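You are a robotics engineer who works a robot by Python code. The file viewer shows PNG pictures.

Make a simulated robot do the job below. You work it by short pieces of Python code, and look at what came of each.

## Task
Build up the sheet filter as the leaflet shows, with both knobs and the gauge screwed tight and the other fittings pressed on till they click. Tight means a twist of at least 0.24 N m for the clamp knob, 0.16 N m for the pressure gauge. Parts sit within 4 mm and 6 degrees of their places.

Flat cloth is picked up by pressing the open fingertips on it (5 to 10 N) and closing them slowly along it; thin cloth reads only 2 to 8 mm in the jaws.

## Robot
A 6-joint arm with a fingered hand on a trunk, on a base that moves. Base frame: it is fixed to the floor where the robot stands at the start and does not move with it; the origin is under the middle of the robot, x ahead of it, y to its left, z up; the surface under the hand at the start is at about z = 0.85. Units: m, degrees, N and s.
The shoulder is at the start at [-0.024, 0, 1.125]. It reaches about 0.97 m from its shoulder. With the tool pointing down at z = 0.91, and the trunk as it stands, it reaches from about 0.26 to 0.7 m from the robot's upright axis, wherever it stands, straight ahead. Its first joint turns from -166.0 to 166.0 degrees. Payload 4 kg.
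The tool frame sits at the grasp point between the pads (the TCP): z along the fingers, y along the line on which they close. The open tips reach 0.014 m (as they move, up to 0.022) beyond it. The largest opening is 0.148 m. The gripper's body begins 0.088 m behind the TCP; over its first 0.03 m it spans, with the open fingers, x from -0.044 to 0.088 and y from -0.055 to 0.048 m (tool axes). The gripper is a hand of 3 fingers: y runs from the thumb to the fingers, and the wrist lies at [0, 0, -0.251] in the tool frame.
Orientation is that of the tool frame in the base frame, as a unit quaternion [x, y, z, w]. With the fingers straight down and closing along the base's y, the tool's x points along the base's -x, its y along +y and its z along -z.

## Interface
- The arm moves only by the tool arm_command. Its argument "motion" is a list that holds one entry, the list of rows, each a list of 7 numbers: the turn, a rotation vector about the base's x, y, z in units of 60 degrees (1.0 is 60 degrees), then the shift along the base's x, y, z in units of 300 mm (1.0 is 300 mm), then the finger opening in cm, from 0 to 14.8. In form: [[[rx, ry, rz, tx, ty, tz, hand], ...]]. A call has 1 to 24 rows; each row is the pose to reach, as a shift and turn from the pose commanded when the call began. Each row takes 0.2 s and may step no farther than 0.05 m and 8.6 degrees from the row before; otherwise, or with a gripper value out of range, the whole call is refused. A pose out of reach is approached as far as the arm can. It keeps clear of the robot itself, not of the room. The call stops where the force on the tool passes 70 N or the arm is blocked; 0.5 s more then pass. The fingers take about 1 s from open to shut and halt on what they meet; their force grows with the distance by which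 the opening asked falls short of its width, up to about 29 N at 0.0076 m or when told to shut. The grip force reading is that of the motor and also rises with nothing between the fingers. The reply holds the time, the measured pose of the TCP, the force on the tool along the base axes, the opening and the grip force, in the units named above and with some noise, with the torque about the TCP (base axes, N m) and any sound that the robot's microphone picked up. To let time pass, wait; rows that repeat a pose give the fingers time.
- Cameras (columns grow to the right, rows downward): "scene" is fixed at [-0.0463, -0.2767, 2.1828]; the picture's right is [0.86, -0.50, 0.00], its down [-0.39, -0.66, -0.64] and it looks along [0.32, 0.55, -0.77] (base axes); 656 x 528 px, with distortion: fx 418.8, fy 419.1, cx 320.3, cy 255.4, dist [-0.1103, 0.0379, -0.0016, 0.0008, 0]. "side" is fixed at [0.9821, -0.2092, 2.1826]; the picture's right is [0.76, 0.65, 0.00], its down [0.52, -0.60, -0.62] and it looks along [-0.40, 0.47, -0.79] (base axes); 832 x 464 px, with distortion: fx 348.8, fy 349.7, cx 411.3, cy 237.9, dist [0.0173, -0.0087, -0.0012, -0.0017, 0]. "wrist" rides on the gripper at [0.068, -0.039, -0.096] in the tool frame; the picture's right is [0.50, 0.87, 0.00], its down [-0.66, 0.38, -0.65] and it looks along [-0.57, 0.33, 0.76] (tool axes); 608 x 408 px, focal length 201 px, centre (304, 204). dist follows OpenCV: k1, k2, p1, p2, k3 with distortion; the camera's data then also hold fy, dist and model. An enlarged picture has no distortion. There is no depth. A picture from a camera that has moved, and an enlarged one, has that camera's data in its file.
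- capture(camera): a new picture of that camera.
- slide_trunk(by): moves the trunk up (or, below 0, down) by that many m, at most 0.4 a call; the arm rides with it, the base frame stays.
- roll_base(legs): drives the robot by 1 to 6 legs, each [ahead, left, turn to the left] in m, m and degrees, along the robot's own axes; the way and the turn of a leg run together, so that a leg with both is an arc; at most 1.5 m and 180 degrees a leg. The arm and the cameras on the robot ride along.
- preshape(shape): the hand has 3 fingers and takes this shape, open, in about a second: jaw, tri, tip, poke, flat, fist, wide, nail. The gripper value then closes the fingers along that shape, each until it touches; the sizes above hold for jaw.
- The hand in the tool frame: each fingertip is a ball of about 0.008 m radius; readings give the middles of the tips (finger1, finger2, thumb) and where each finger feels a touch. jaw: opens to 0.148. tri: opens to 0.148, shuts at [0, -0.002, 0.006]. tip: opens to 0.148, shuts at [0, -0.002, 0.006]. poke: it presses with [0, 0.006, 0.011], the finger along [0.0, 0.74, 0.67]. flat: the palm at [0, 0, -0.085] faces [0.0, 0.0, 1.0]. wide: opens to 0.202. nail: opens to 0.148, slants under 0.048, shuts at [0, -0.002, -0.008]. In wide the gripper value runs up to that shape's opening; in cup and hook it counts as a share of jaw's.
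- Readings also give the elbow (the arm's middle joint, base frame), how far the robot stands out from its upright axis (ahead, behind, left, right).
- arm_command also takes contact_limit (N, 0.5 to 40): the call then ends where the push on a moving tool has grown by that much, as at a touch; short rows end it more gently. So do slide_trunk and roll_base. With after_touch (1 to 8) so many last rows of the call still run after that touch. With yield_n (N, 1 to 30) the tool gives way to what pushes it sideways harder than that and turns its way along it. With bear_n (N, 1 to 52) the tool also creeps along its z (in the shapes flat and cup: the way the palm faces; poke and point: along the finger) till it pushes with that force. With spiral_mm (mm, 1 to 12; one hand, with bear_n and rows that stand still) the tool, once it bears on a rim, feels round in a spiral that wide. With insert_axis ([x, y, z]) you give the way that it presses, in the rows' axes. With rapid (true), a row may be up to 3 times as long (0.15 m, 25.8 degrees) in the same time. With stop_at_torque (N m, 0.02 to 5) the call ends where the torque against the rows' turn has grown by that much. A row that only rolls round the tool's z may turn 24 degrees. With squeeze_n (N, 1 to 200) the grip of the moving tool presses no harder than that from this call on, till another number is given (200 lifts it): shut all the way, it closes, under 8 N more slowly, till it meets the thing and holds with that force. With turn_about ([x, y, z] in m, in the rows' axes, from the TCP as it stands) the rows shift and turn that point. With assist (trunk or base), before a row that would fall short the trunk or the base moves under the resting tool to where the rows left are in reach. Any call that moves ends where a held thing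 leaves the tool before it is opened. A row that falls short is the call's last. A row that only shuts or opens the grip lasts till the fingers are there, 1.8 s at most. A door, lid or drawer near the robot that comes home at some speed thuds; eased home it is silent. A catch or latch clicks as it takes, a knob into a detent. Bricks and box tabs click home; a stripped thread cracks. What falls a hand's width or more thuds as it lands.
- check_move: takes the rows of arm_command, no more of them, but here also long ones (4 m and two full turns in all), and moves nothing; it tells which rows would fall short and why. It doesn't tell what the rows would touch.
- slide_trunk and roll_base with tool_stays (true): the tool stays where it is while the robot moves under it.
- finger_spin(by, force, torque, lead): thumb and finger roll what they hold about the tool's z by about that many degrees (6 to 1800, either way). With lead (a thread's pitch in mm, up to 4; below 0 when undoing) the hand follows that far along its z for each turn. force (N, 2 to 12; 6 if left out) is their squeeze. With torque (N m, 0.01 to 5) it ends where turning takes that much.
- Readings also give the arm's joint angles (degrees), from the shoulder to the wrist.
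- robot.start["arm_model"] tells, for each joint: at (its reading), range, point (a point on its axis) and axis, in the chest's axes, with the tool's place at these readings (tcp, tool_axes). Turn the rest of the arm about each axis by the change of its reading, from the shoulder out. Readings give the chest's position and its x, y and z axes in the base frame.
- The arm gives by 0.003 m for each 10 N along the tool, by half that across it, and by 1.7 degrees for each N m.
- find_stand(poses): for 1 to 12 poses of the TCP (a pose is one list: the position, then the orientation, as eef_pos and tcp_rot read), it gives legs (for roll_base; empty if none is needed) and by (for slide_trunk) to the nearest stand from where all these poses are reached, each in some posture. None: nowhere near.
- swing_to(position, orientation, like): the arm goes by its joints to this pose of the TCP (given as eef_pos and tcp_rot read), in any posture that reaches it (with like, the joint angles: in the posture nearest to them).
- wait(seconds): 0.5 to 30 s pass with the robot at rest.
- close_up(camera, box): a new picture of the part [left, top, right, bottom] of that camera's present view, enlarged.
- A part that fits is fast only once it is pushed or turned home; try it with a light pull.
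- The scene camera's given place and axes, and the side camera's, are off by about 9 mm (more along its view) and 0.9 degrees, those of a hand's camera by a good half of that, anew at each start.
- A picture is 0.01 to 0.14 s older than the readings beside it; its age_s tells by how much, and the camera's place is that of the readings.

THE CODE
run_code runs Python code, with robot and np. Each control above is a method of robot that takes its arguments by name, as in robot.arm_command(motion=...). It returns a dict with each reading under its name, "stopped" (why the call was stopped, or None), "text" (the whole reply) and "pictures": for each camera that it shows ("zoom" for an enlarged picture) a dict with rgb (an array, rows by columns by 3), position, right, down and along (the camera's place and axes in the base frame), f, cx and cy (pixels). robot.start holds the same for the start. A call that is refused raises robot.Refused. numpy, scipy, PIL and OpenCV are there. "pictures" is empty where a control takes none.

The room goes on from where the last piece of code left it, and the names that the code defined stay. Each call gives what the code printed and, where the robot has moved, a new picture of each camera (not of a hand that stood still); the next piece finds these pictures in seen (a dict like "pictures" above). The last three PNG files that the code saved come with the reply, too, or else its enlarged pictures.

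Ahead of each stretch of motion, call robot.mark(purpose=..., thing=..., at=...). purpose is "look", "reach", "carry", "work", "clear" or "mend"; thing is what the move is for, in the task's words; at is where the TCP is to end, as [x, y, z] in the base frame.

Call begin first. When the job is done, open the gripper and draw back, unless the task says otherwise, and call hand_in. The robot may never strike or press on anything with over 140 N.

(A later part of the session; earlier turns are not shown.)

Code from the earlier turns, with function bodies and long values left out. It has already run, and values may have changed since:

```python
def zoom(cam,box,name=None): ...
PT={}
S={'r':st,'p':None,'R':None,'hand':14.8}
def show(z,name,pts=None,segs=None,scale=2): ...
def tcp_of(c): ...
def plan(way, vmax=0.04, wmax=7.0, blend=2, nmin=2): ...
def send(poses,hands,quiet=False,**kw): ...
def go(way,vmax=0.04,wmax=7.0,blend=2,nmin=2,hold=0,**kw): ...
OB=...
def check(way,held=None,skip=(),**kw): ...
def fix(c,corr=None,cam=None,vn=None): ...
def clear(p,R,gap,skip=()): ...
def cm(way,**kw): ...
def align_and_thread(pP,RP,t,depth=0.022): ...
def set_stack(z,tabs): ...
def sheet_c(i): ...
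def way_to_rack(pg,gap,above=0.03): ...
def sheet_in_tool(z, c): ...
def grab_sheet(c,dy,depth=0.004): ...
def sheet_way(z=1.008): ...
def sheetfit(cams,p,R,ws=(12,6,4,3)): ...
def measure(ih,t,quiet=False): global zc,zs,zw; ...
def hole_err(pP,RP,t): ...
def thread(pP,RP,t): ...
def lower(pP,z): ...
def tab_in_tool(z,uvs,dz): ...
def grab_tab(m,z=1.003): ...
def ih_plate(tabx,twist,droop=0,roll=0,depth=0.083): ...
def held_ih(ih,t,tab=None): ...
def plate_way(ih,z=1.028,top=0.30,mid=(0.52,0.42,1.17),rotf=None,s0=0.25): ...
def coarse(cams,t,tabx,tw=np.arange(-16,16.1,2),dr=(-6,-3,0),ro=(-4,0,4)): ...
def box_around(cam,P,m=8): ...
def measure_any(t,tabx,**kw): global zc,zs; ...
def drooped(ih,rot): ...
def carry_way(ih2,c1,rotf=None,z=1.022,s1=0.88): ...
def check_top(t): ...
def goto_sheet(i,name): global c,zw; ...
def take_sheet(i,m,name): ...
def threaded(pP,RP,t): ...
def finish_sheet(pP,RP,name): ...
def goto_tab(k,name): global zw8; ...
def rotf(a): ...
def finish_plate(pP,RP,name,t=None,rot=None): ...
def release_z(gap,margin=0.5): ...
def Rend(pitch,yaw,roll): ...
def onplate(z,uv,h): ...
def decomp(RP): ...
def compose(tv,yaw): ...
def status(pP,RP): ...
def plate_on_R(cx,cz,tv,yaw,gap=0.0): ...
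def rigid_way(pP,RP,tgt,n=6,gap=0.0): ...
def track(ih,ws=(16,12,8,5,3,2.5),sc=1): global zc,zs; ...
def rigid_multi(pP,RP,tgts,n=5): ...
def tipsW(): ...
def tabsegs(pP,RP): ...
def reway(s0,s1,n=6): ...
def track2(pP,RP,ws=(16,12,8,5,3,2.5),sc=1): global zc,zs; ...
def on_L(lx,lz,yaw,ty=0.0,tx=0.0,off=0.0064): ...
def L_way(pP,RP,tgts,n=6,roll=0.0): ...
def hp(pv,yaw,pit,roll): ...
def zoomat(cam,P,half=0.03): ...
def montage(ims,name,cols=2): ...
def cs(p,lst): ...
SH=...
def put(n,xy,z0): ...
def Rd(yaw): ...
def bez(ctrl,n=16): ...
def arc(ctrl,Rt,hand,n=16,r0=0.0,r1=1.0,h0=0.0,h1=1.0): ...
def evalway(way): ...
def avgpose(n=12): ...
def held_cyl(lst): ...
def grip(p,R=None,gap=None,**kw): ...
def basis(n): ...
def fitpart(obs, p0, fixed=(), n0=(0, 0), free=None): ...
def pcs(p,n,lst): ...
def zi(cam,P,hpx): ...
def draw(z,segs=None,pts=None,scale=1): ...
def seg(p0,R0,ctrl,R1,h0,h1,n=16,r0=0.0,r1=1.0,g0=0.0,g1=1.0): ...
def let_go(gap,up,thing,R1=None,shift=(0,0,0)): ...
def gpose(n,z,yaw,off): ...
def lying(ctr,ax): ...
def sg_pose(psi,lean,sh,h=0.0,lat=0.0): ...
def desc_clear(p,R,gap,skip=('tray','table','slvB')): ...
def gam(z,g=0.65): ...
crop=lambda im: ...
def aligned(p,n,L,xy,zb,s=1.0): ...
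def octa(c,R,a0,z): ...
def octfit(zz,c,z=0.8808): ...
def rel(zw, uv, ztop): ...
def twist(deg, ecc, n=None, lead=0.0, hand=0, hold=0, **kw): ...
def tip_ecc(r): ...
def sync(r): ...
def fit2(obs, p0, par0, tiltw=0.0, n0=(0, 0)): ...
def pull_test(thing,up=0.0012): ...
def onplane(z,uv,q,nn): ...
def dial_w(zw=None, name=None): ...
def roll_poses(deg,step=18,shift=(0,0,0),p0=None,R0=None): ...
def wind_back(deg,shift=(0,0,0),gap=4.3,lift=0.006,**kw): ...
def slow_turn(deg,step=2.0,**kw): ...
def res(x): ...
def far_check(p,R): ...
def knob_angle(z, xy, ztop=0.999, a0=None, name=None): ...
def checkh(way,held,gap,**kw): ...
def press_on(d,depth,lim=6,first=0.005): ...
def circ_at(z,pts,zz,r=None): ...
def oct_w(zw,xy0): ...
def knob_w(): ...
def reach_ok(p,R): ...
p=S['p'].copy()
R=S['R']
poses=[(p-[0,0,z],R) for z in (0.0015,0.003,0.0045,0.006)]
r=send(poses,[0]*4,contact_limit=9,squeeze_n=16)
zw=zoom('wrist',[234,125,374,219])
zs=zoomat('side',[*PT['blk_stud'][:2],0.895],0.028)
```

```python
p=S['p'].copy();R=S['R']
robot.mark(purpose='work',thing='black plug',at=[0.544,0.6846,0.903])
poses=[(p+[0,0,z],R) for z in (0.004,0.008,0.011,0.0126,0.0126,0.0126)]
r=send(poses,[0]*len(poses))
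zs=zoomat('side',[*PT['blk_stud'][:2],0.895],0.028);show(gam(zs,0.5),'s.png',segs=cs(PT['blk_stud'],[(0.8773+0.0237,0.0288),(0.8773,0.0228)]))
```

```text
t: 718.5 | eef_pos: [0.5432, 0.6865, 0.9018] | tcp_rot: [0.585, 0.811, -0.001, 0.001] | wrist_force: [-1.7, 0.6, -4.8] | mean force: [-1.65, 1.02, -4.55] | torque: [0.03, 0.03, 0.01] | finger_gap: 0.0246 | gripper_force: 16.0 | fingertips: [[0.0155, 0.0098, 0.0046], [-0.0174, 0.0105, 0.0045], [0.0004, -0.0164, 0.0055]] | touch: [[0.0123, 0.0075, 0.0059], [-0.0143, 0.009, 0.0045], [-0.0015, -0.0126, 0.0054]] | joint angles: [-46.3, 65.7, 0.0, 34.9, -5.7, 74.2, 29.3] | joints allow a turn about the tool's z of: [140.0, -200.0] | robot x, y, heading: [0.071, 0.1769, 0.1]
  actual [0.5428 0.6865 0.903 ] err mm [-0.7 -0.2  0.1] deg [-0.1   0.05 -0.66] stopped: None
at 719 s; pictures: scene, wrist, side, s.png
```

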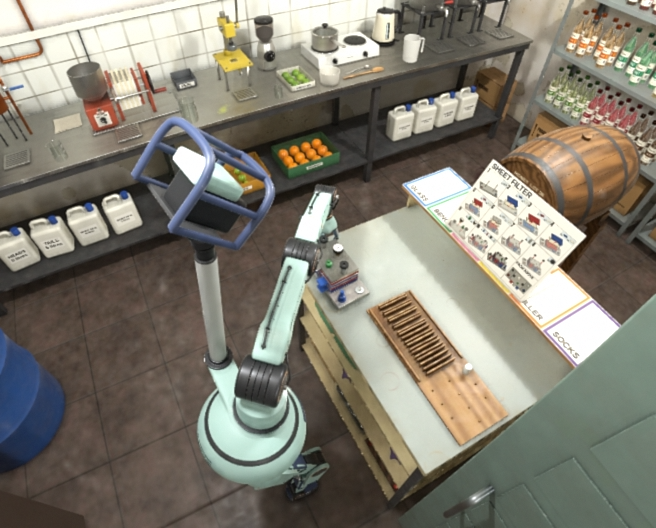

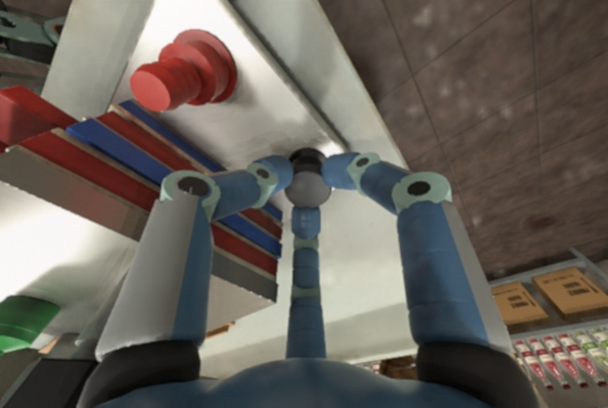

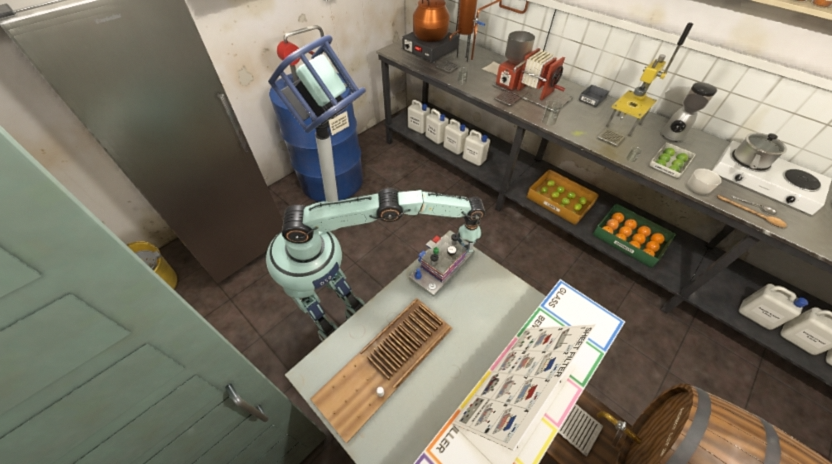

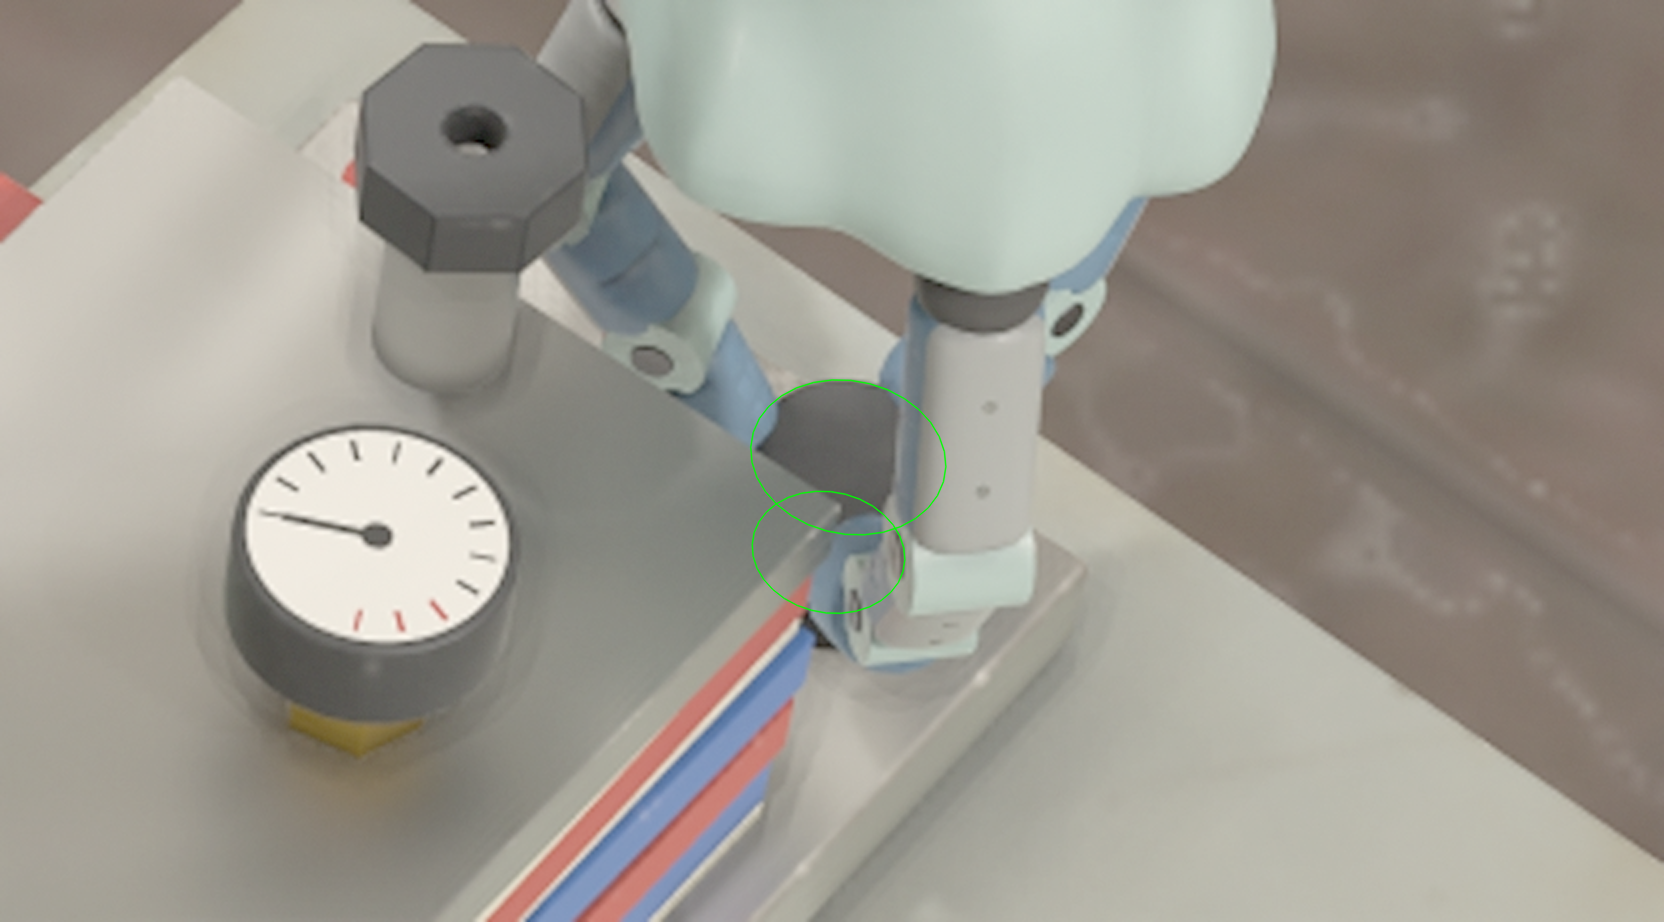

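```python
SH['black']=[(0.0146,0.014,0.025),(0.0116,0,0.014)]
put('black',PT['blk_stud'][:2],0.8773)
print([clear(S['p']+np.array([0,0.004*max(0,a-0.3)/0.7,0.026*a]),S['R'],3.7,skip=('base','table'))[:2] for a in (0,0.3,0.62,1)])
r=let_go(3.7,0.026,'black plug',shift=(0,0.004,0))
zc=zoomat('scene',PT['white']-[0,0,0.02],0.022);zs=zoomat('side',PT['white']-[0,0,0.02],0.022)
sg=cs(PT['white'],[(0.896,0.0236),(0.861,0.0236)])
show(zc,'c.png',segs=sg);show(zs,'s.png',segs=sg)
pg,Rg=gpose('white',0.892,10,0)
print(desc_clear(pg,Rg,4.0,skip=('white','tray','table')))
p0=S['p'].copy();R0=S['R'];ph=pg+[0.0,0,0.032]
way=seg(p0,R0,[[0.54,0.715,0.98],[0.455,0.755,1.09],[0.45,0.63,1.11],[0.55,0.30,1.06],ph+[0,0,0.12],ph],Rg,3.7,4.0,n=30,r0=0.3,r1=0.92)
check(way,vmax=0.045);ok=cm(way,vmax=0.045)
```

```text
[[(2.1, 'black'), (4.4, 'knobA')], [(2.4, 'black'), (7.3, 'knobA')], [(6.0, 'black'), (11.1, 'stack')], [(13.2, 'stack'), (14.0, 'black')]]
(31.2, 'rack')
rows 23 ikerr 0.0 qend [  18.   50.    0.   60.    3.   63. -119.] max dq [ 5.  8.  0. 11.  1.  3.  9.] min|q6| 61.0
   [(('hand', 'white'), np.float64(14.5), 22), (('hand', 'stack'), np.float64(15.3), 0), (('hand', 'black'), np.float64(19.4), 0), (('hand', 'knobA'), np.float64(21.3), 0), (('hand', 'slvA'), np.float64(28.1), 0), (('hand', 'red'), np.float64(30.9), 0)]
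every row is in reach
at 722 s; pictures: scene, wrist, side, c.png, s.png
```

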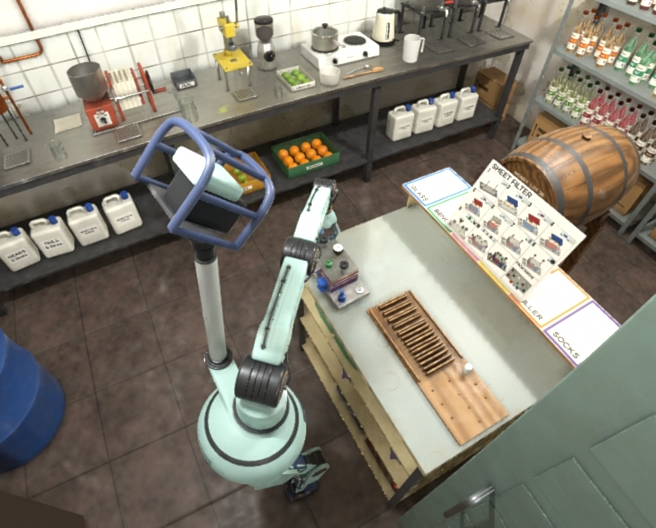

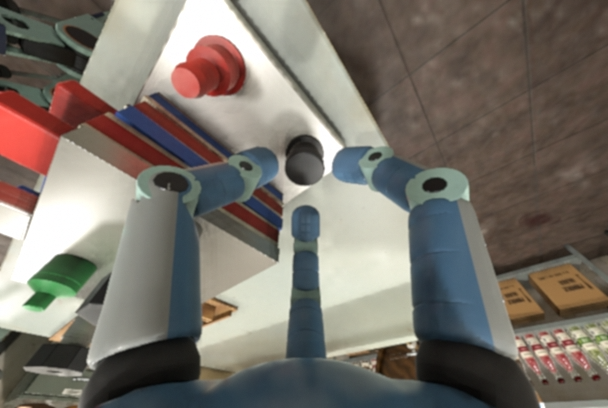

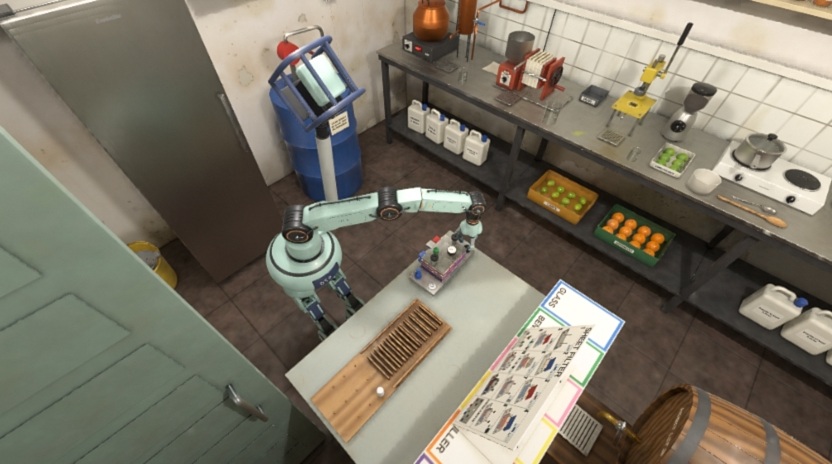

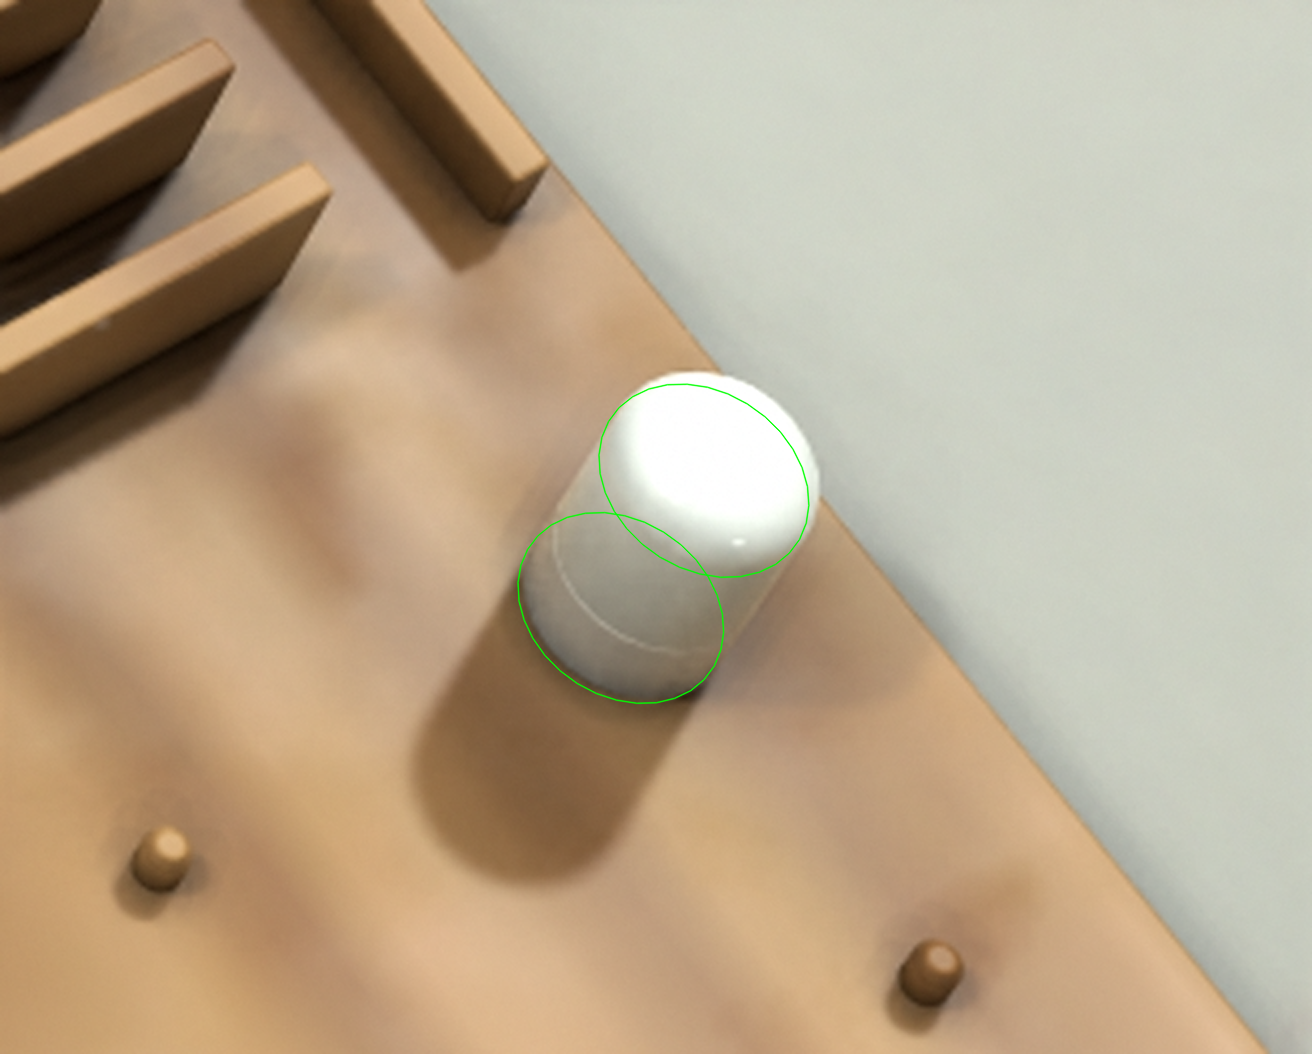

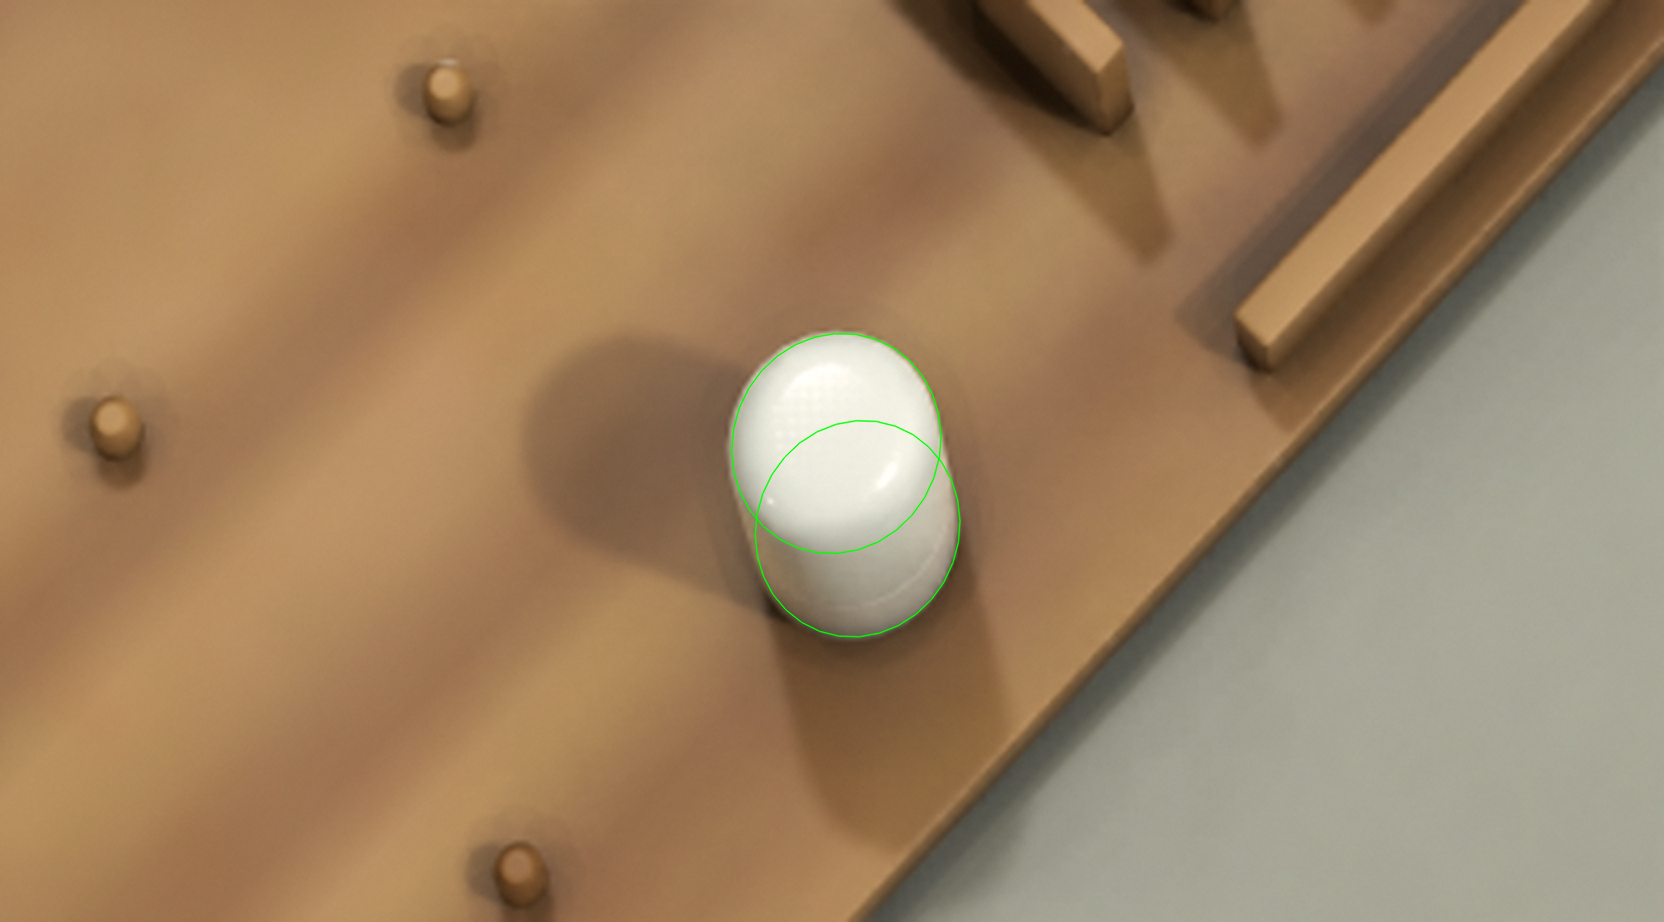

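```python
robot.mark(purpose='reach',thing='white cap',at=[float(a) for a in pg])
r=go(way,vmax=0.045)
zw=zoom('wrist',[234,105,374,199]);show(zw,'w.png')
```

```text
t: 726.6 | eef_pos: [0.6771, -0.0262, 0.9258] | tcp_rot: [-0.082, 0.997, 0.0, -0.003] | wrist_force: [-0.1, -0.2, -0.1] | torque: [0.04, 0.02, 0.01] | finger_gap: 0.0391 | gripper_force: 0.1 | fingertips: [[0.0247, 0.013, 0.0063], [-0.0227, 0.0141, 0.0065], [-0.0005, -0.0285, 0.0061]] | joint angles: [18.3, 49.9, 0.0, 59.3, 2.6, 63.9, -118.7] | joints allow a turn about the tool's z of: [290.0, -50.0] | robot x, y, heading: [0.071, 0.1769, 0.1]
  actual [ 0.6771 -0.026   0.9268] err mm [-0.1 -1.9  2.8] deg [-0.04  0.3  -0.67] stopped: None
at 727 s; pictures: scene, wrist, side, w.png
```

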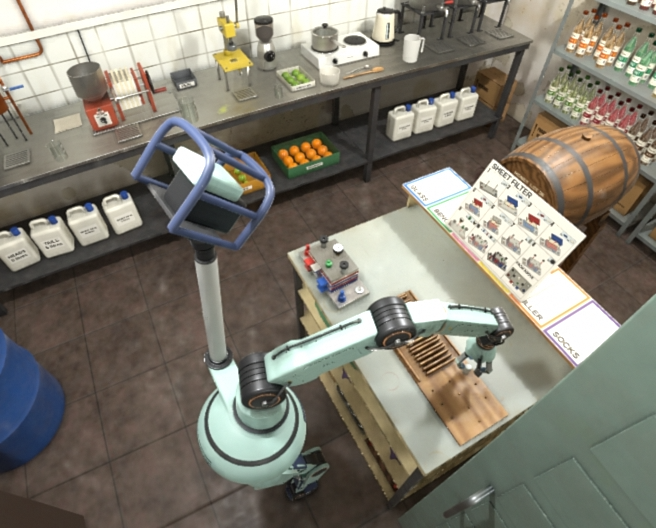

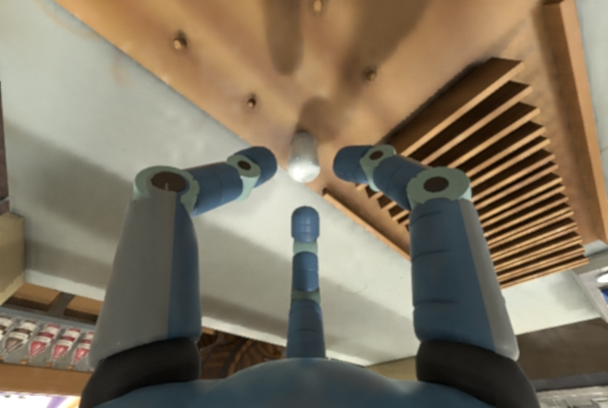

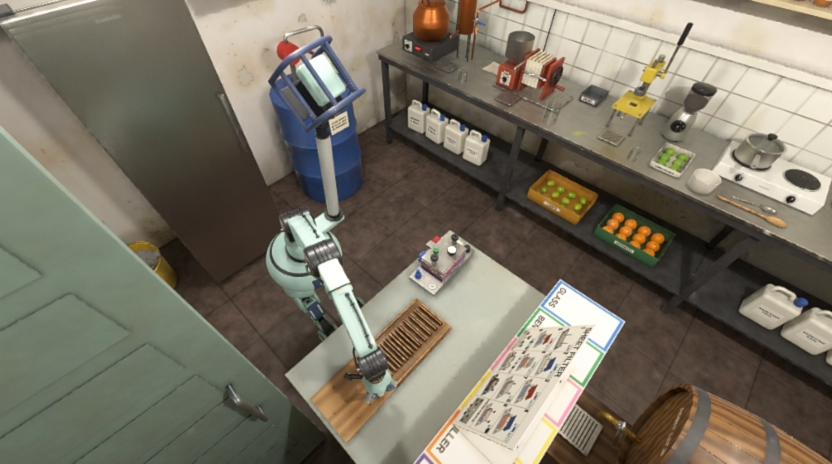

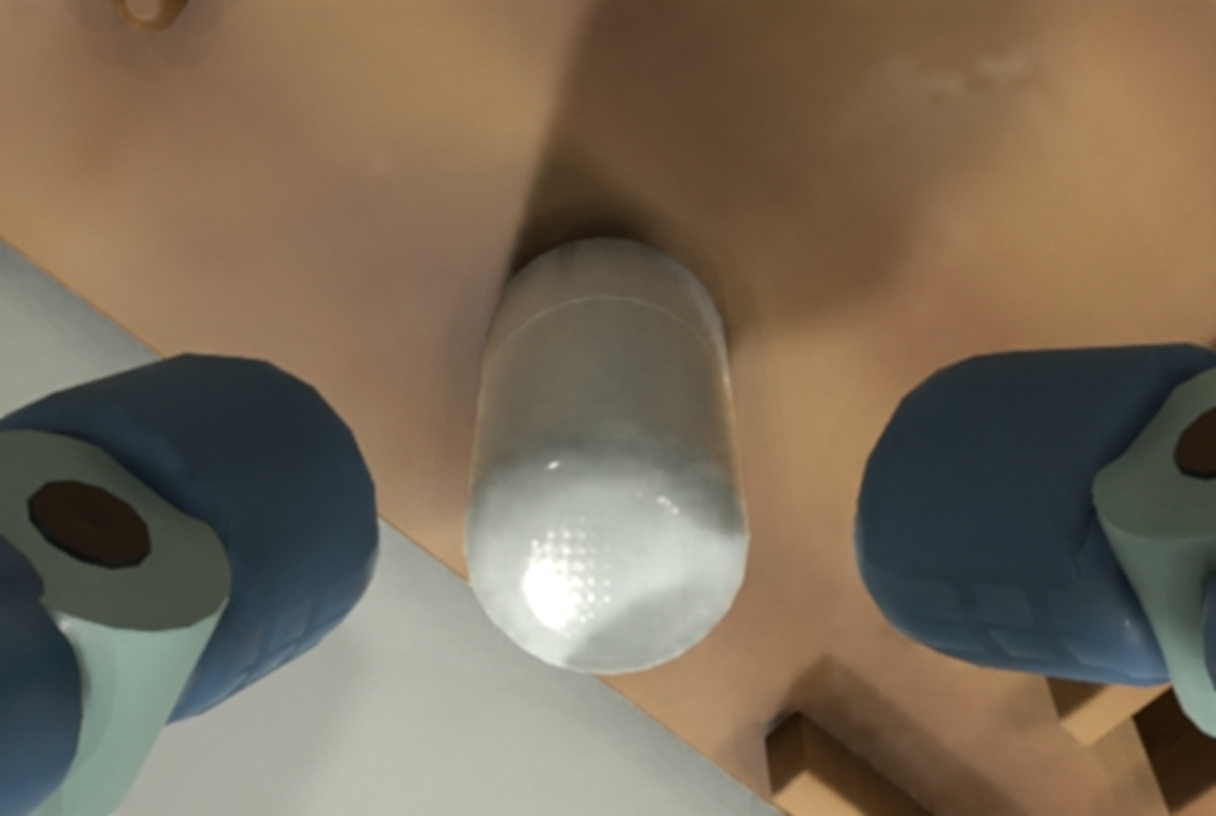

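```python
import inspect
print(S['p'], list(OB.keys()))
print(rel(zw,(607,540),0.895))
```

```text
[ 0.6772 -0.0241  0.924 ] ['table', 'base', 'rodR', 'rodL', 'stack', 'tabB', 'tabR', 'rack', 'tray', 'white', 'tabE', 'green_stud', 'gauge_stud', 'slvA', 'slvB', 'knobA', 'knobB', 'green', 'gauge', 'blue', 'red', 'black']
[ 0.0017  0.0008 -0.0318]
at 727 s; pictures: none, as the robot has not moved
```

```python
p,R=tcp_of(zw);print(p,OB['white'] if not hasattr(OB['white'],'shape') else OB['white'].shape)
print(PT.get('white'),PT.get('white_stud'))
c0=p+np.array([0.001,0.0005,0]);
def ring(c,z,r): 
    a=np.linspace(0,2*np.pi,49);return np.c_[c[0]+r*np.cos(a),c[1]+r*np.sin(a),np.full(49,z)]
show(zw,'a.png',segs=[ring(c0,0.861,0.0118),ring(c0,0.892,0.0118),ring(c0,0.902,0.004)])
```

```text
[ 0.6771 -0.026   0.9268] <function put.<locals>.<lambda>.<locals>.<lambda> at 0x7f36527167a0>
[ 0.6772 -0.0241  0.902 ] [0.5454 0.4299 0.8897]
at 727 s; pictures: a.png
```

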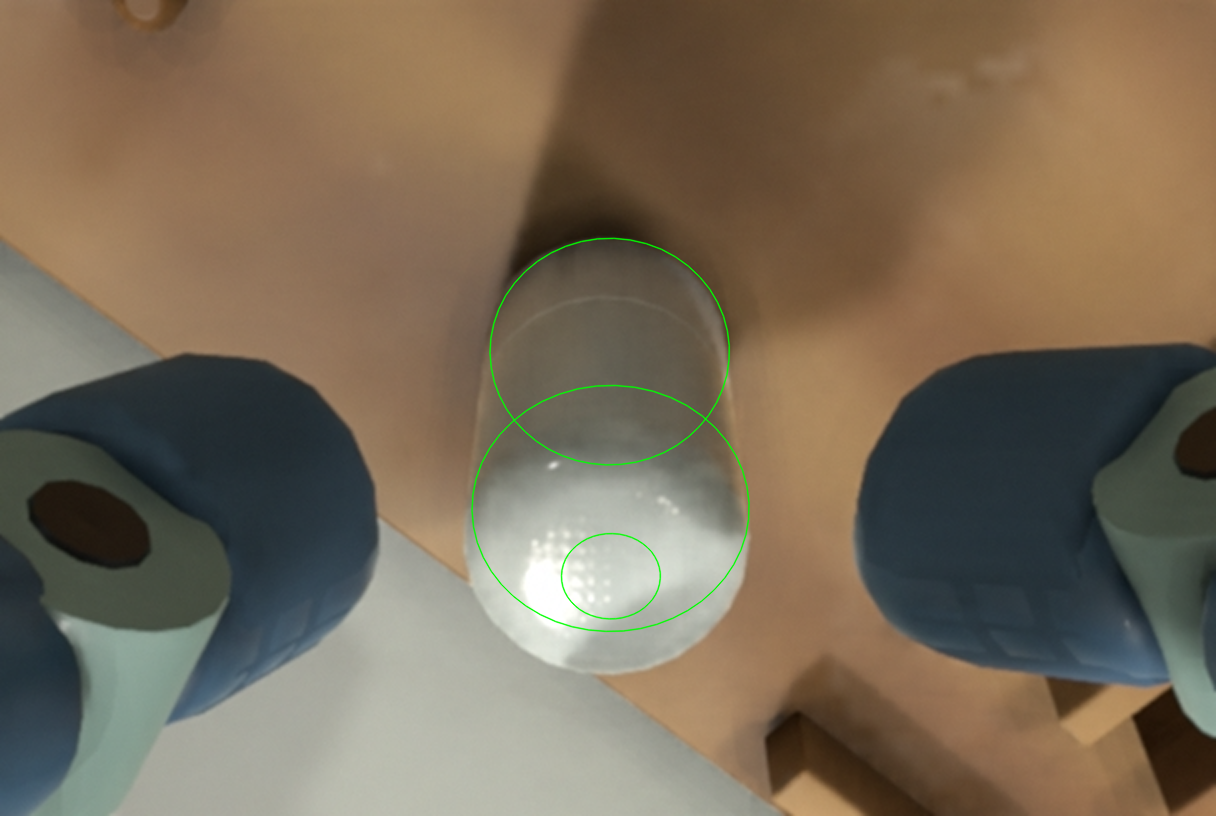

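```python
c=fix(zw);print(c['right'])
d=np.array([0.001,0.0005,0])-0.0003*np.r_[c['right'][:2],0]
pg=S['p']+d+[0,0,-0.033]
robot.mark(purpose='reach',thing='white cap',at=[float(a) for a in pg])
r=grip(pg,gap=3.8,squeeze_n=12)
print(r['text']);print(tip_ecc(r))
zw=zoom('wrist',[234,125,374,219]);show(zw,'a.png')
```

```text
[-0.6352  0.7724  0.002 ]
t: 729.1 | eef_pos: [0.6777, -0.024, 0.8923] | tcp_rot: [-0.082, 0.997, -0.001, -0.002] | wrist_force: [-0.5, -0.1, 0.5] | mean force: [-0.05, -0.17, 0.47] | torque: [-0.02, 0.02, -0.03] | finger_gap: 0.0205 | gripper_force: 8.7 | fingertips: [[0.0139, 0.0084, 0.0064], [-0.0151, 0.0099, 0.0062], [0.0003, -0.0187, 0.0069]] | touch: [[0.0092, 0.0047, 0.0061], [-0.0099, 0.0056, 0.0055], [-0.0001, -0.0132, 0.0052]] | joint angles: [18.0, 52.4, 0.0, 60.2, 2.6, 60.4, -118.5] | joints allow a turn about the tool's z of: [290.0, -50.0] | robot x, y, heading: [0.071, 0.1769, 0.1]
  actual [ 0.6777 -0.0232  0.8923] err mm [-0.7  0.6  1.3] deg [-0.05  0.13 -0.68] stopped: None
t: 729.1
eef_pos: [0.6777, -0.024, 0.8923]
tcp_rot: [-0.082, 0.997, -0.001, -0.002]
wrist_force: [-0.5, -0.1, 0.5]
mean force: [-0.05, -0.17, 0.47]
torque: [-0.02, 0.02, -0.03]
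finger_gap: 0.0205
gripper_force: 8.7
shape: tip
fingertips: [[0.0139, 0.0084, 0.0064], [-0.0151, 0.0099, 0.0062], [0.0003, -0.0187, 0.0069]]
touch: [[0.0092, 0.0047, 0.0061], [-0.0099, 0.0056, 0.0055], [-0.0001, -0.0132, 0.0052]]
joint angles: [18.0, 52.4, 0.0, 60.2, 2.6, 60.4, -118.5]
elbow: [0.3778, 0.0794, 1.281]
joints allow a turn about the tool's z of: [290.0, -50.0]
trunk travel left (down, up): [-0.275, 0.042]
robot x, y, heading: [0.071, 0.1769, 0.1]
stands out: [0.658, 0.278, 0.333, 0.274]
chest position: [0.0201, 0.1792, 1.1294]
chest axes: [[0.9912, 0.0, -0.1323], [0.0, 1.0, 0.0], [0.1323, 0.0, 0.9912]]
(array([-0.001, -0.001]), np.float64(0.01765466666666667))
at 729 s; pictures: scene, wrist, side, a.png
```

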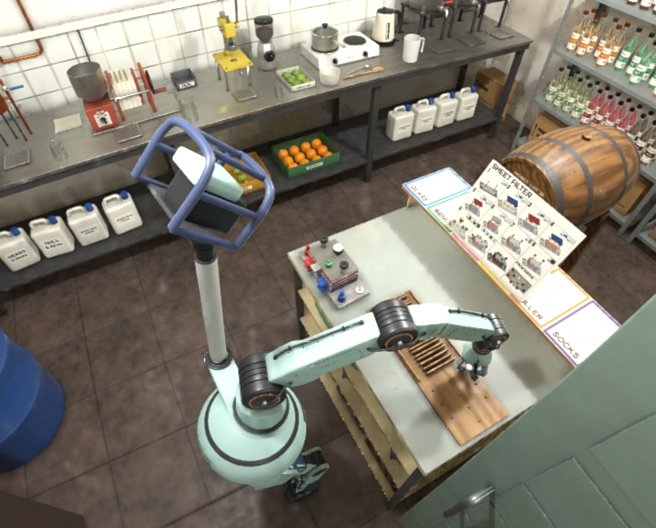

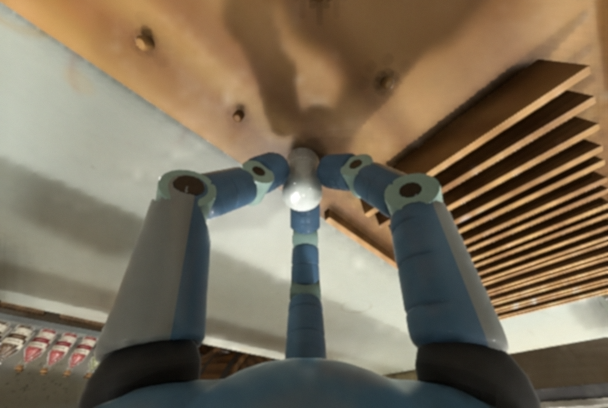

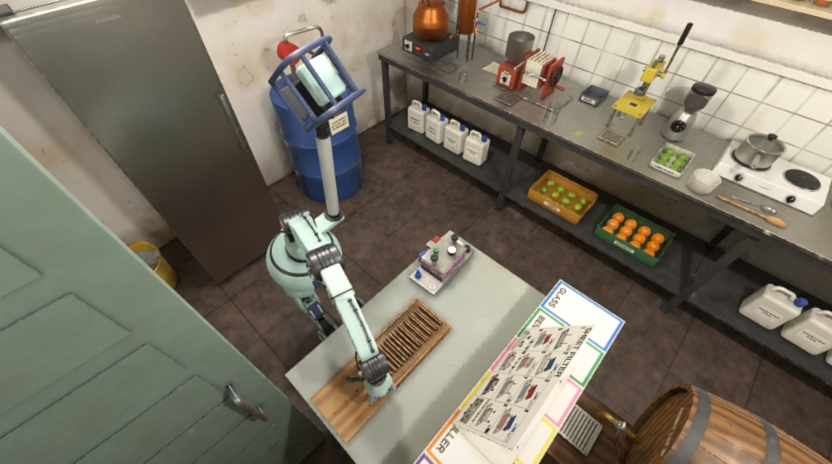

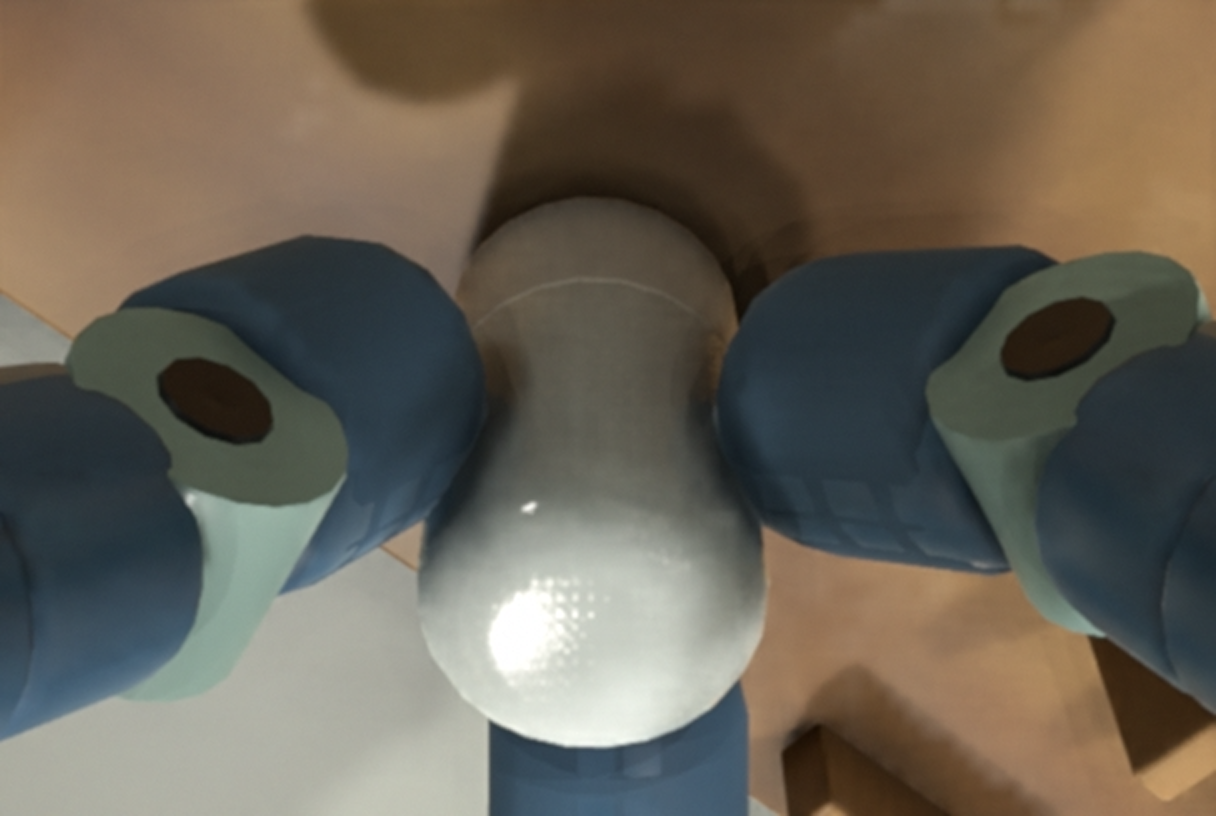

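```python
del OB['white']
p0=S['p'].copy();R0=S['R'];R1=Rd(10)
st=np.array(PT['white_stud'])
ph=np.array([st[0],st[1]-0.002,0.8897+0.008+0.031])
p1=p0+[0,0,0.022]
way=[(p1,R0,0)]+seg(p1,R0,[p1+[0,0,0.115],[0.58,0.2,1.03],ph+[0,-0.07,0.055],ph],R1,0,0)
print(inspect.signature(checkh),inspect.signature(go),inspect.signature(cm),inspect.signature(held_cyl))
held=held_cyl([(0.012,-0.010,0.031)])
print(checkh(way,held,2.1,vmax=0.045,skip=('tray','table')))
poses,hs=plan(way,vmax=0.045);print(len(poses));print(np.array([q[0] for q in poses]).round(3))
```

```text
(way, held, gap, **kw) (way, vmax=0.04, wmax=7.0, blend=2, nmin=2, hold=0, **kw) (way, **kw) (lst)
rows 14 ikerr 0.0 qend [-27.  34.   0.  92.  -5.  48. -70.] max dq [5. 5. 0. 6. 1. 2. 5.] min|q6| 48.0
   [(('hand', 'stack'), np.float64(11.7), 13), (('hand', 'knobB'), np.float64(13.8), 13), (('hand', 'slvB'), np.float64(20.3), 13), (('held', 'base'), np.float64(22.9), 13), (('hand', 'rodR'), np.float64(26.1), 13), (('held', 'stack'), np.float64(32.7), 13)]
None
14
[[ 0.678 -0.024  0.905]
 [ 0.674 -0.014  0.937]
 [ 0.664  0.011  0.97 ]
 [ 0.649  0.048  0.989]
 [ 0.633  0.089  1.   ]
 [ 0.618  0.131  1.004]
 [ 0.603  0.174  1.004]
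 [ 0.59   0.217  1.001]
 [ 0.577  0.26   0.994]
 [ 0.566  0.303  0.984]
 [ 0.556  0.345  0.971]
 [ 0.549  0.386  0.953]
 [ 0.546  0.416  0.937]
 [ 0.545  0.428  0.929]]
at 729 s; pictures: none, as the robot has not moved
```

```python
p1=p0+[0,0,0.026]
way=[(p1,R0,0)]+seg(p1,R0,[p1+[0,0,0.115],[0.58,0.2,1.03],ph+[0,-0.07,0.055],ph],R1,0,0)
cm(way,vmax=0.045)
robot.mark(purpose='carry',thing='white cap',at=[float(a) for a in ph])
r=go(way,vmax=0.045)
print(tip_ecc(r))
zw=zoom('wrist',[234,105,374,199]);show(zw,'a.png')
zs=zoomat('scene',st+[0,0,0.012],0.035);show(zs,'b.png')
zd=zoomat('side',st+[0,0,0.012],0.035);show(zd,'c.png')
```

```text
every row is in reach
t: 732.5 | eef_pos: [0.5457, 0.43, 0.9307] | tcp_rot: [-0.082, 0.997, -0.002, -0.002] | wrist_force: [-0.2, -1.3, -0.2] | torque: [0.02, 0.05, 0.0] | finger_gap: 0.0196 | gripper_force: 12.8 | fingertips: [[0.0143, 0.0079, 0.0053], [-0.0128, 0.0076, 0.0064], [0.0003, -0.0183, 0.0057]] | touch: [[0.0096, 0.006, 0.0056], [-0.0101, 0.0048, 0.0059], [0.0, -0.0134, 0.0054]] | joint angles: [-27.4, 34.3, 0.0, 90.7, -4.7, 48.6, -69.0] | joints allow a turn about the tool's z of: [240.0, -100.0] | robot x, y, heading: [0.071, 0.1769, 0.1]
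  actual [0.5443 0.4292 0.9311] err mm [-1.1  1.3  2.4] deg [-0.07  0.24 -0.62] stopped: None
(array([ 0.0008, -0.0018]), np.float64(0.016506200000000002))
at 732 s; pictures: scene, wrist, side, a.png, b.png, c.png
```

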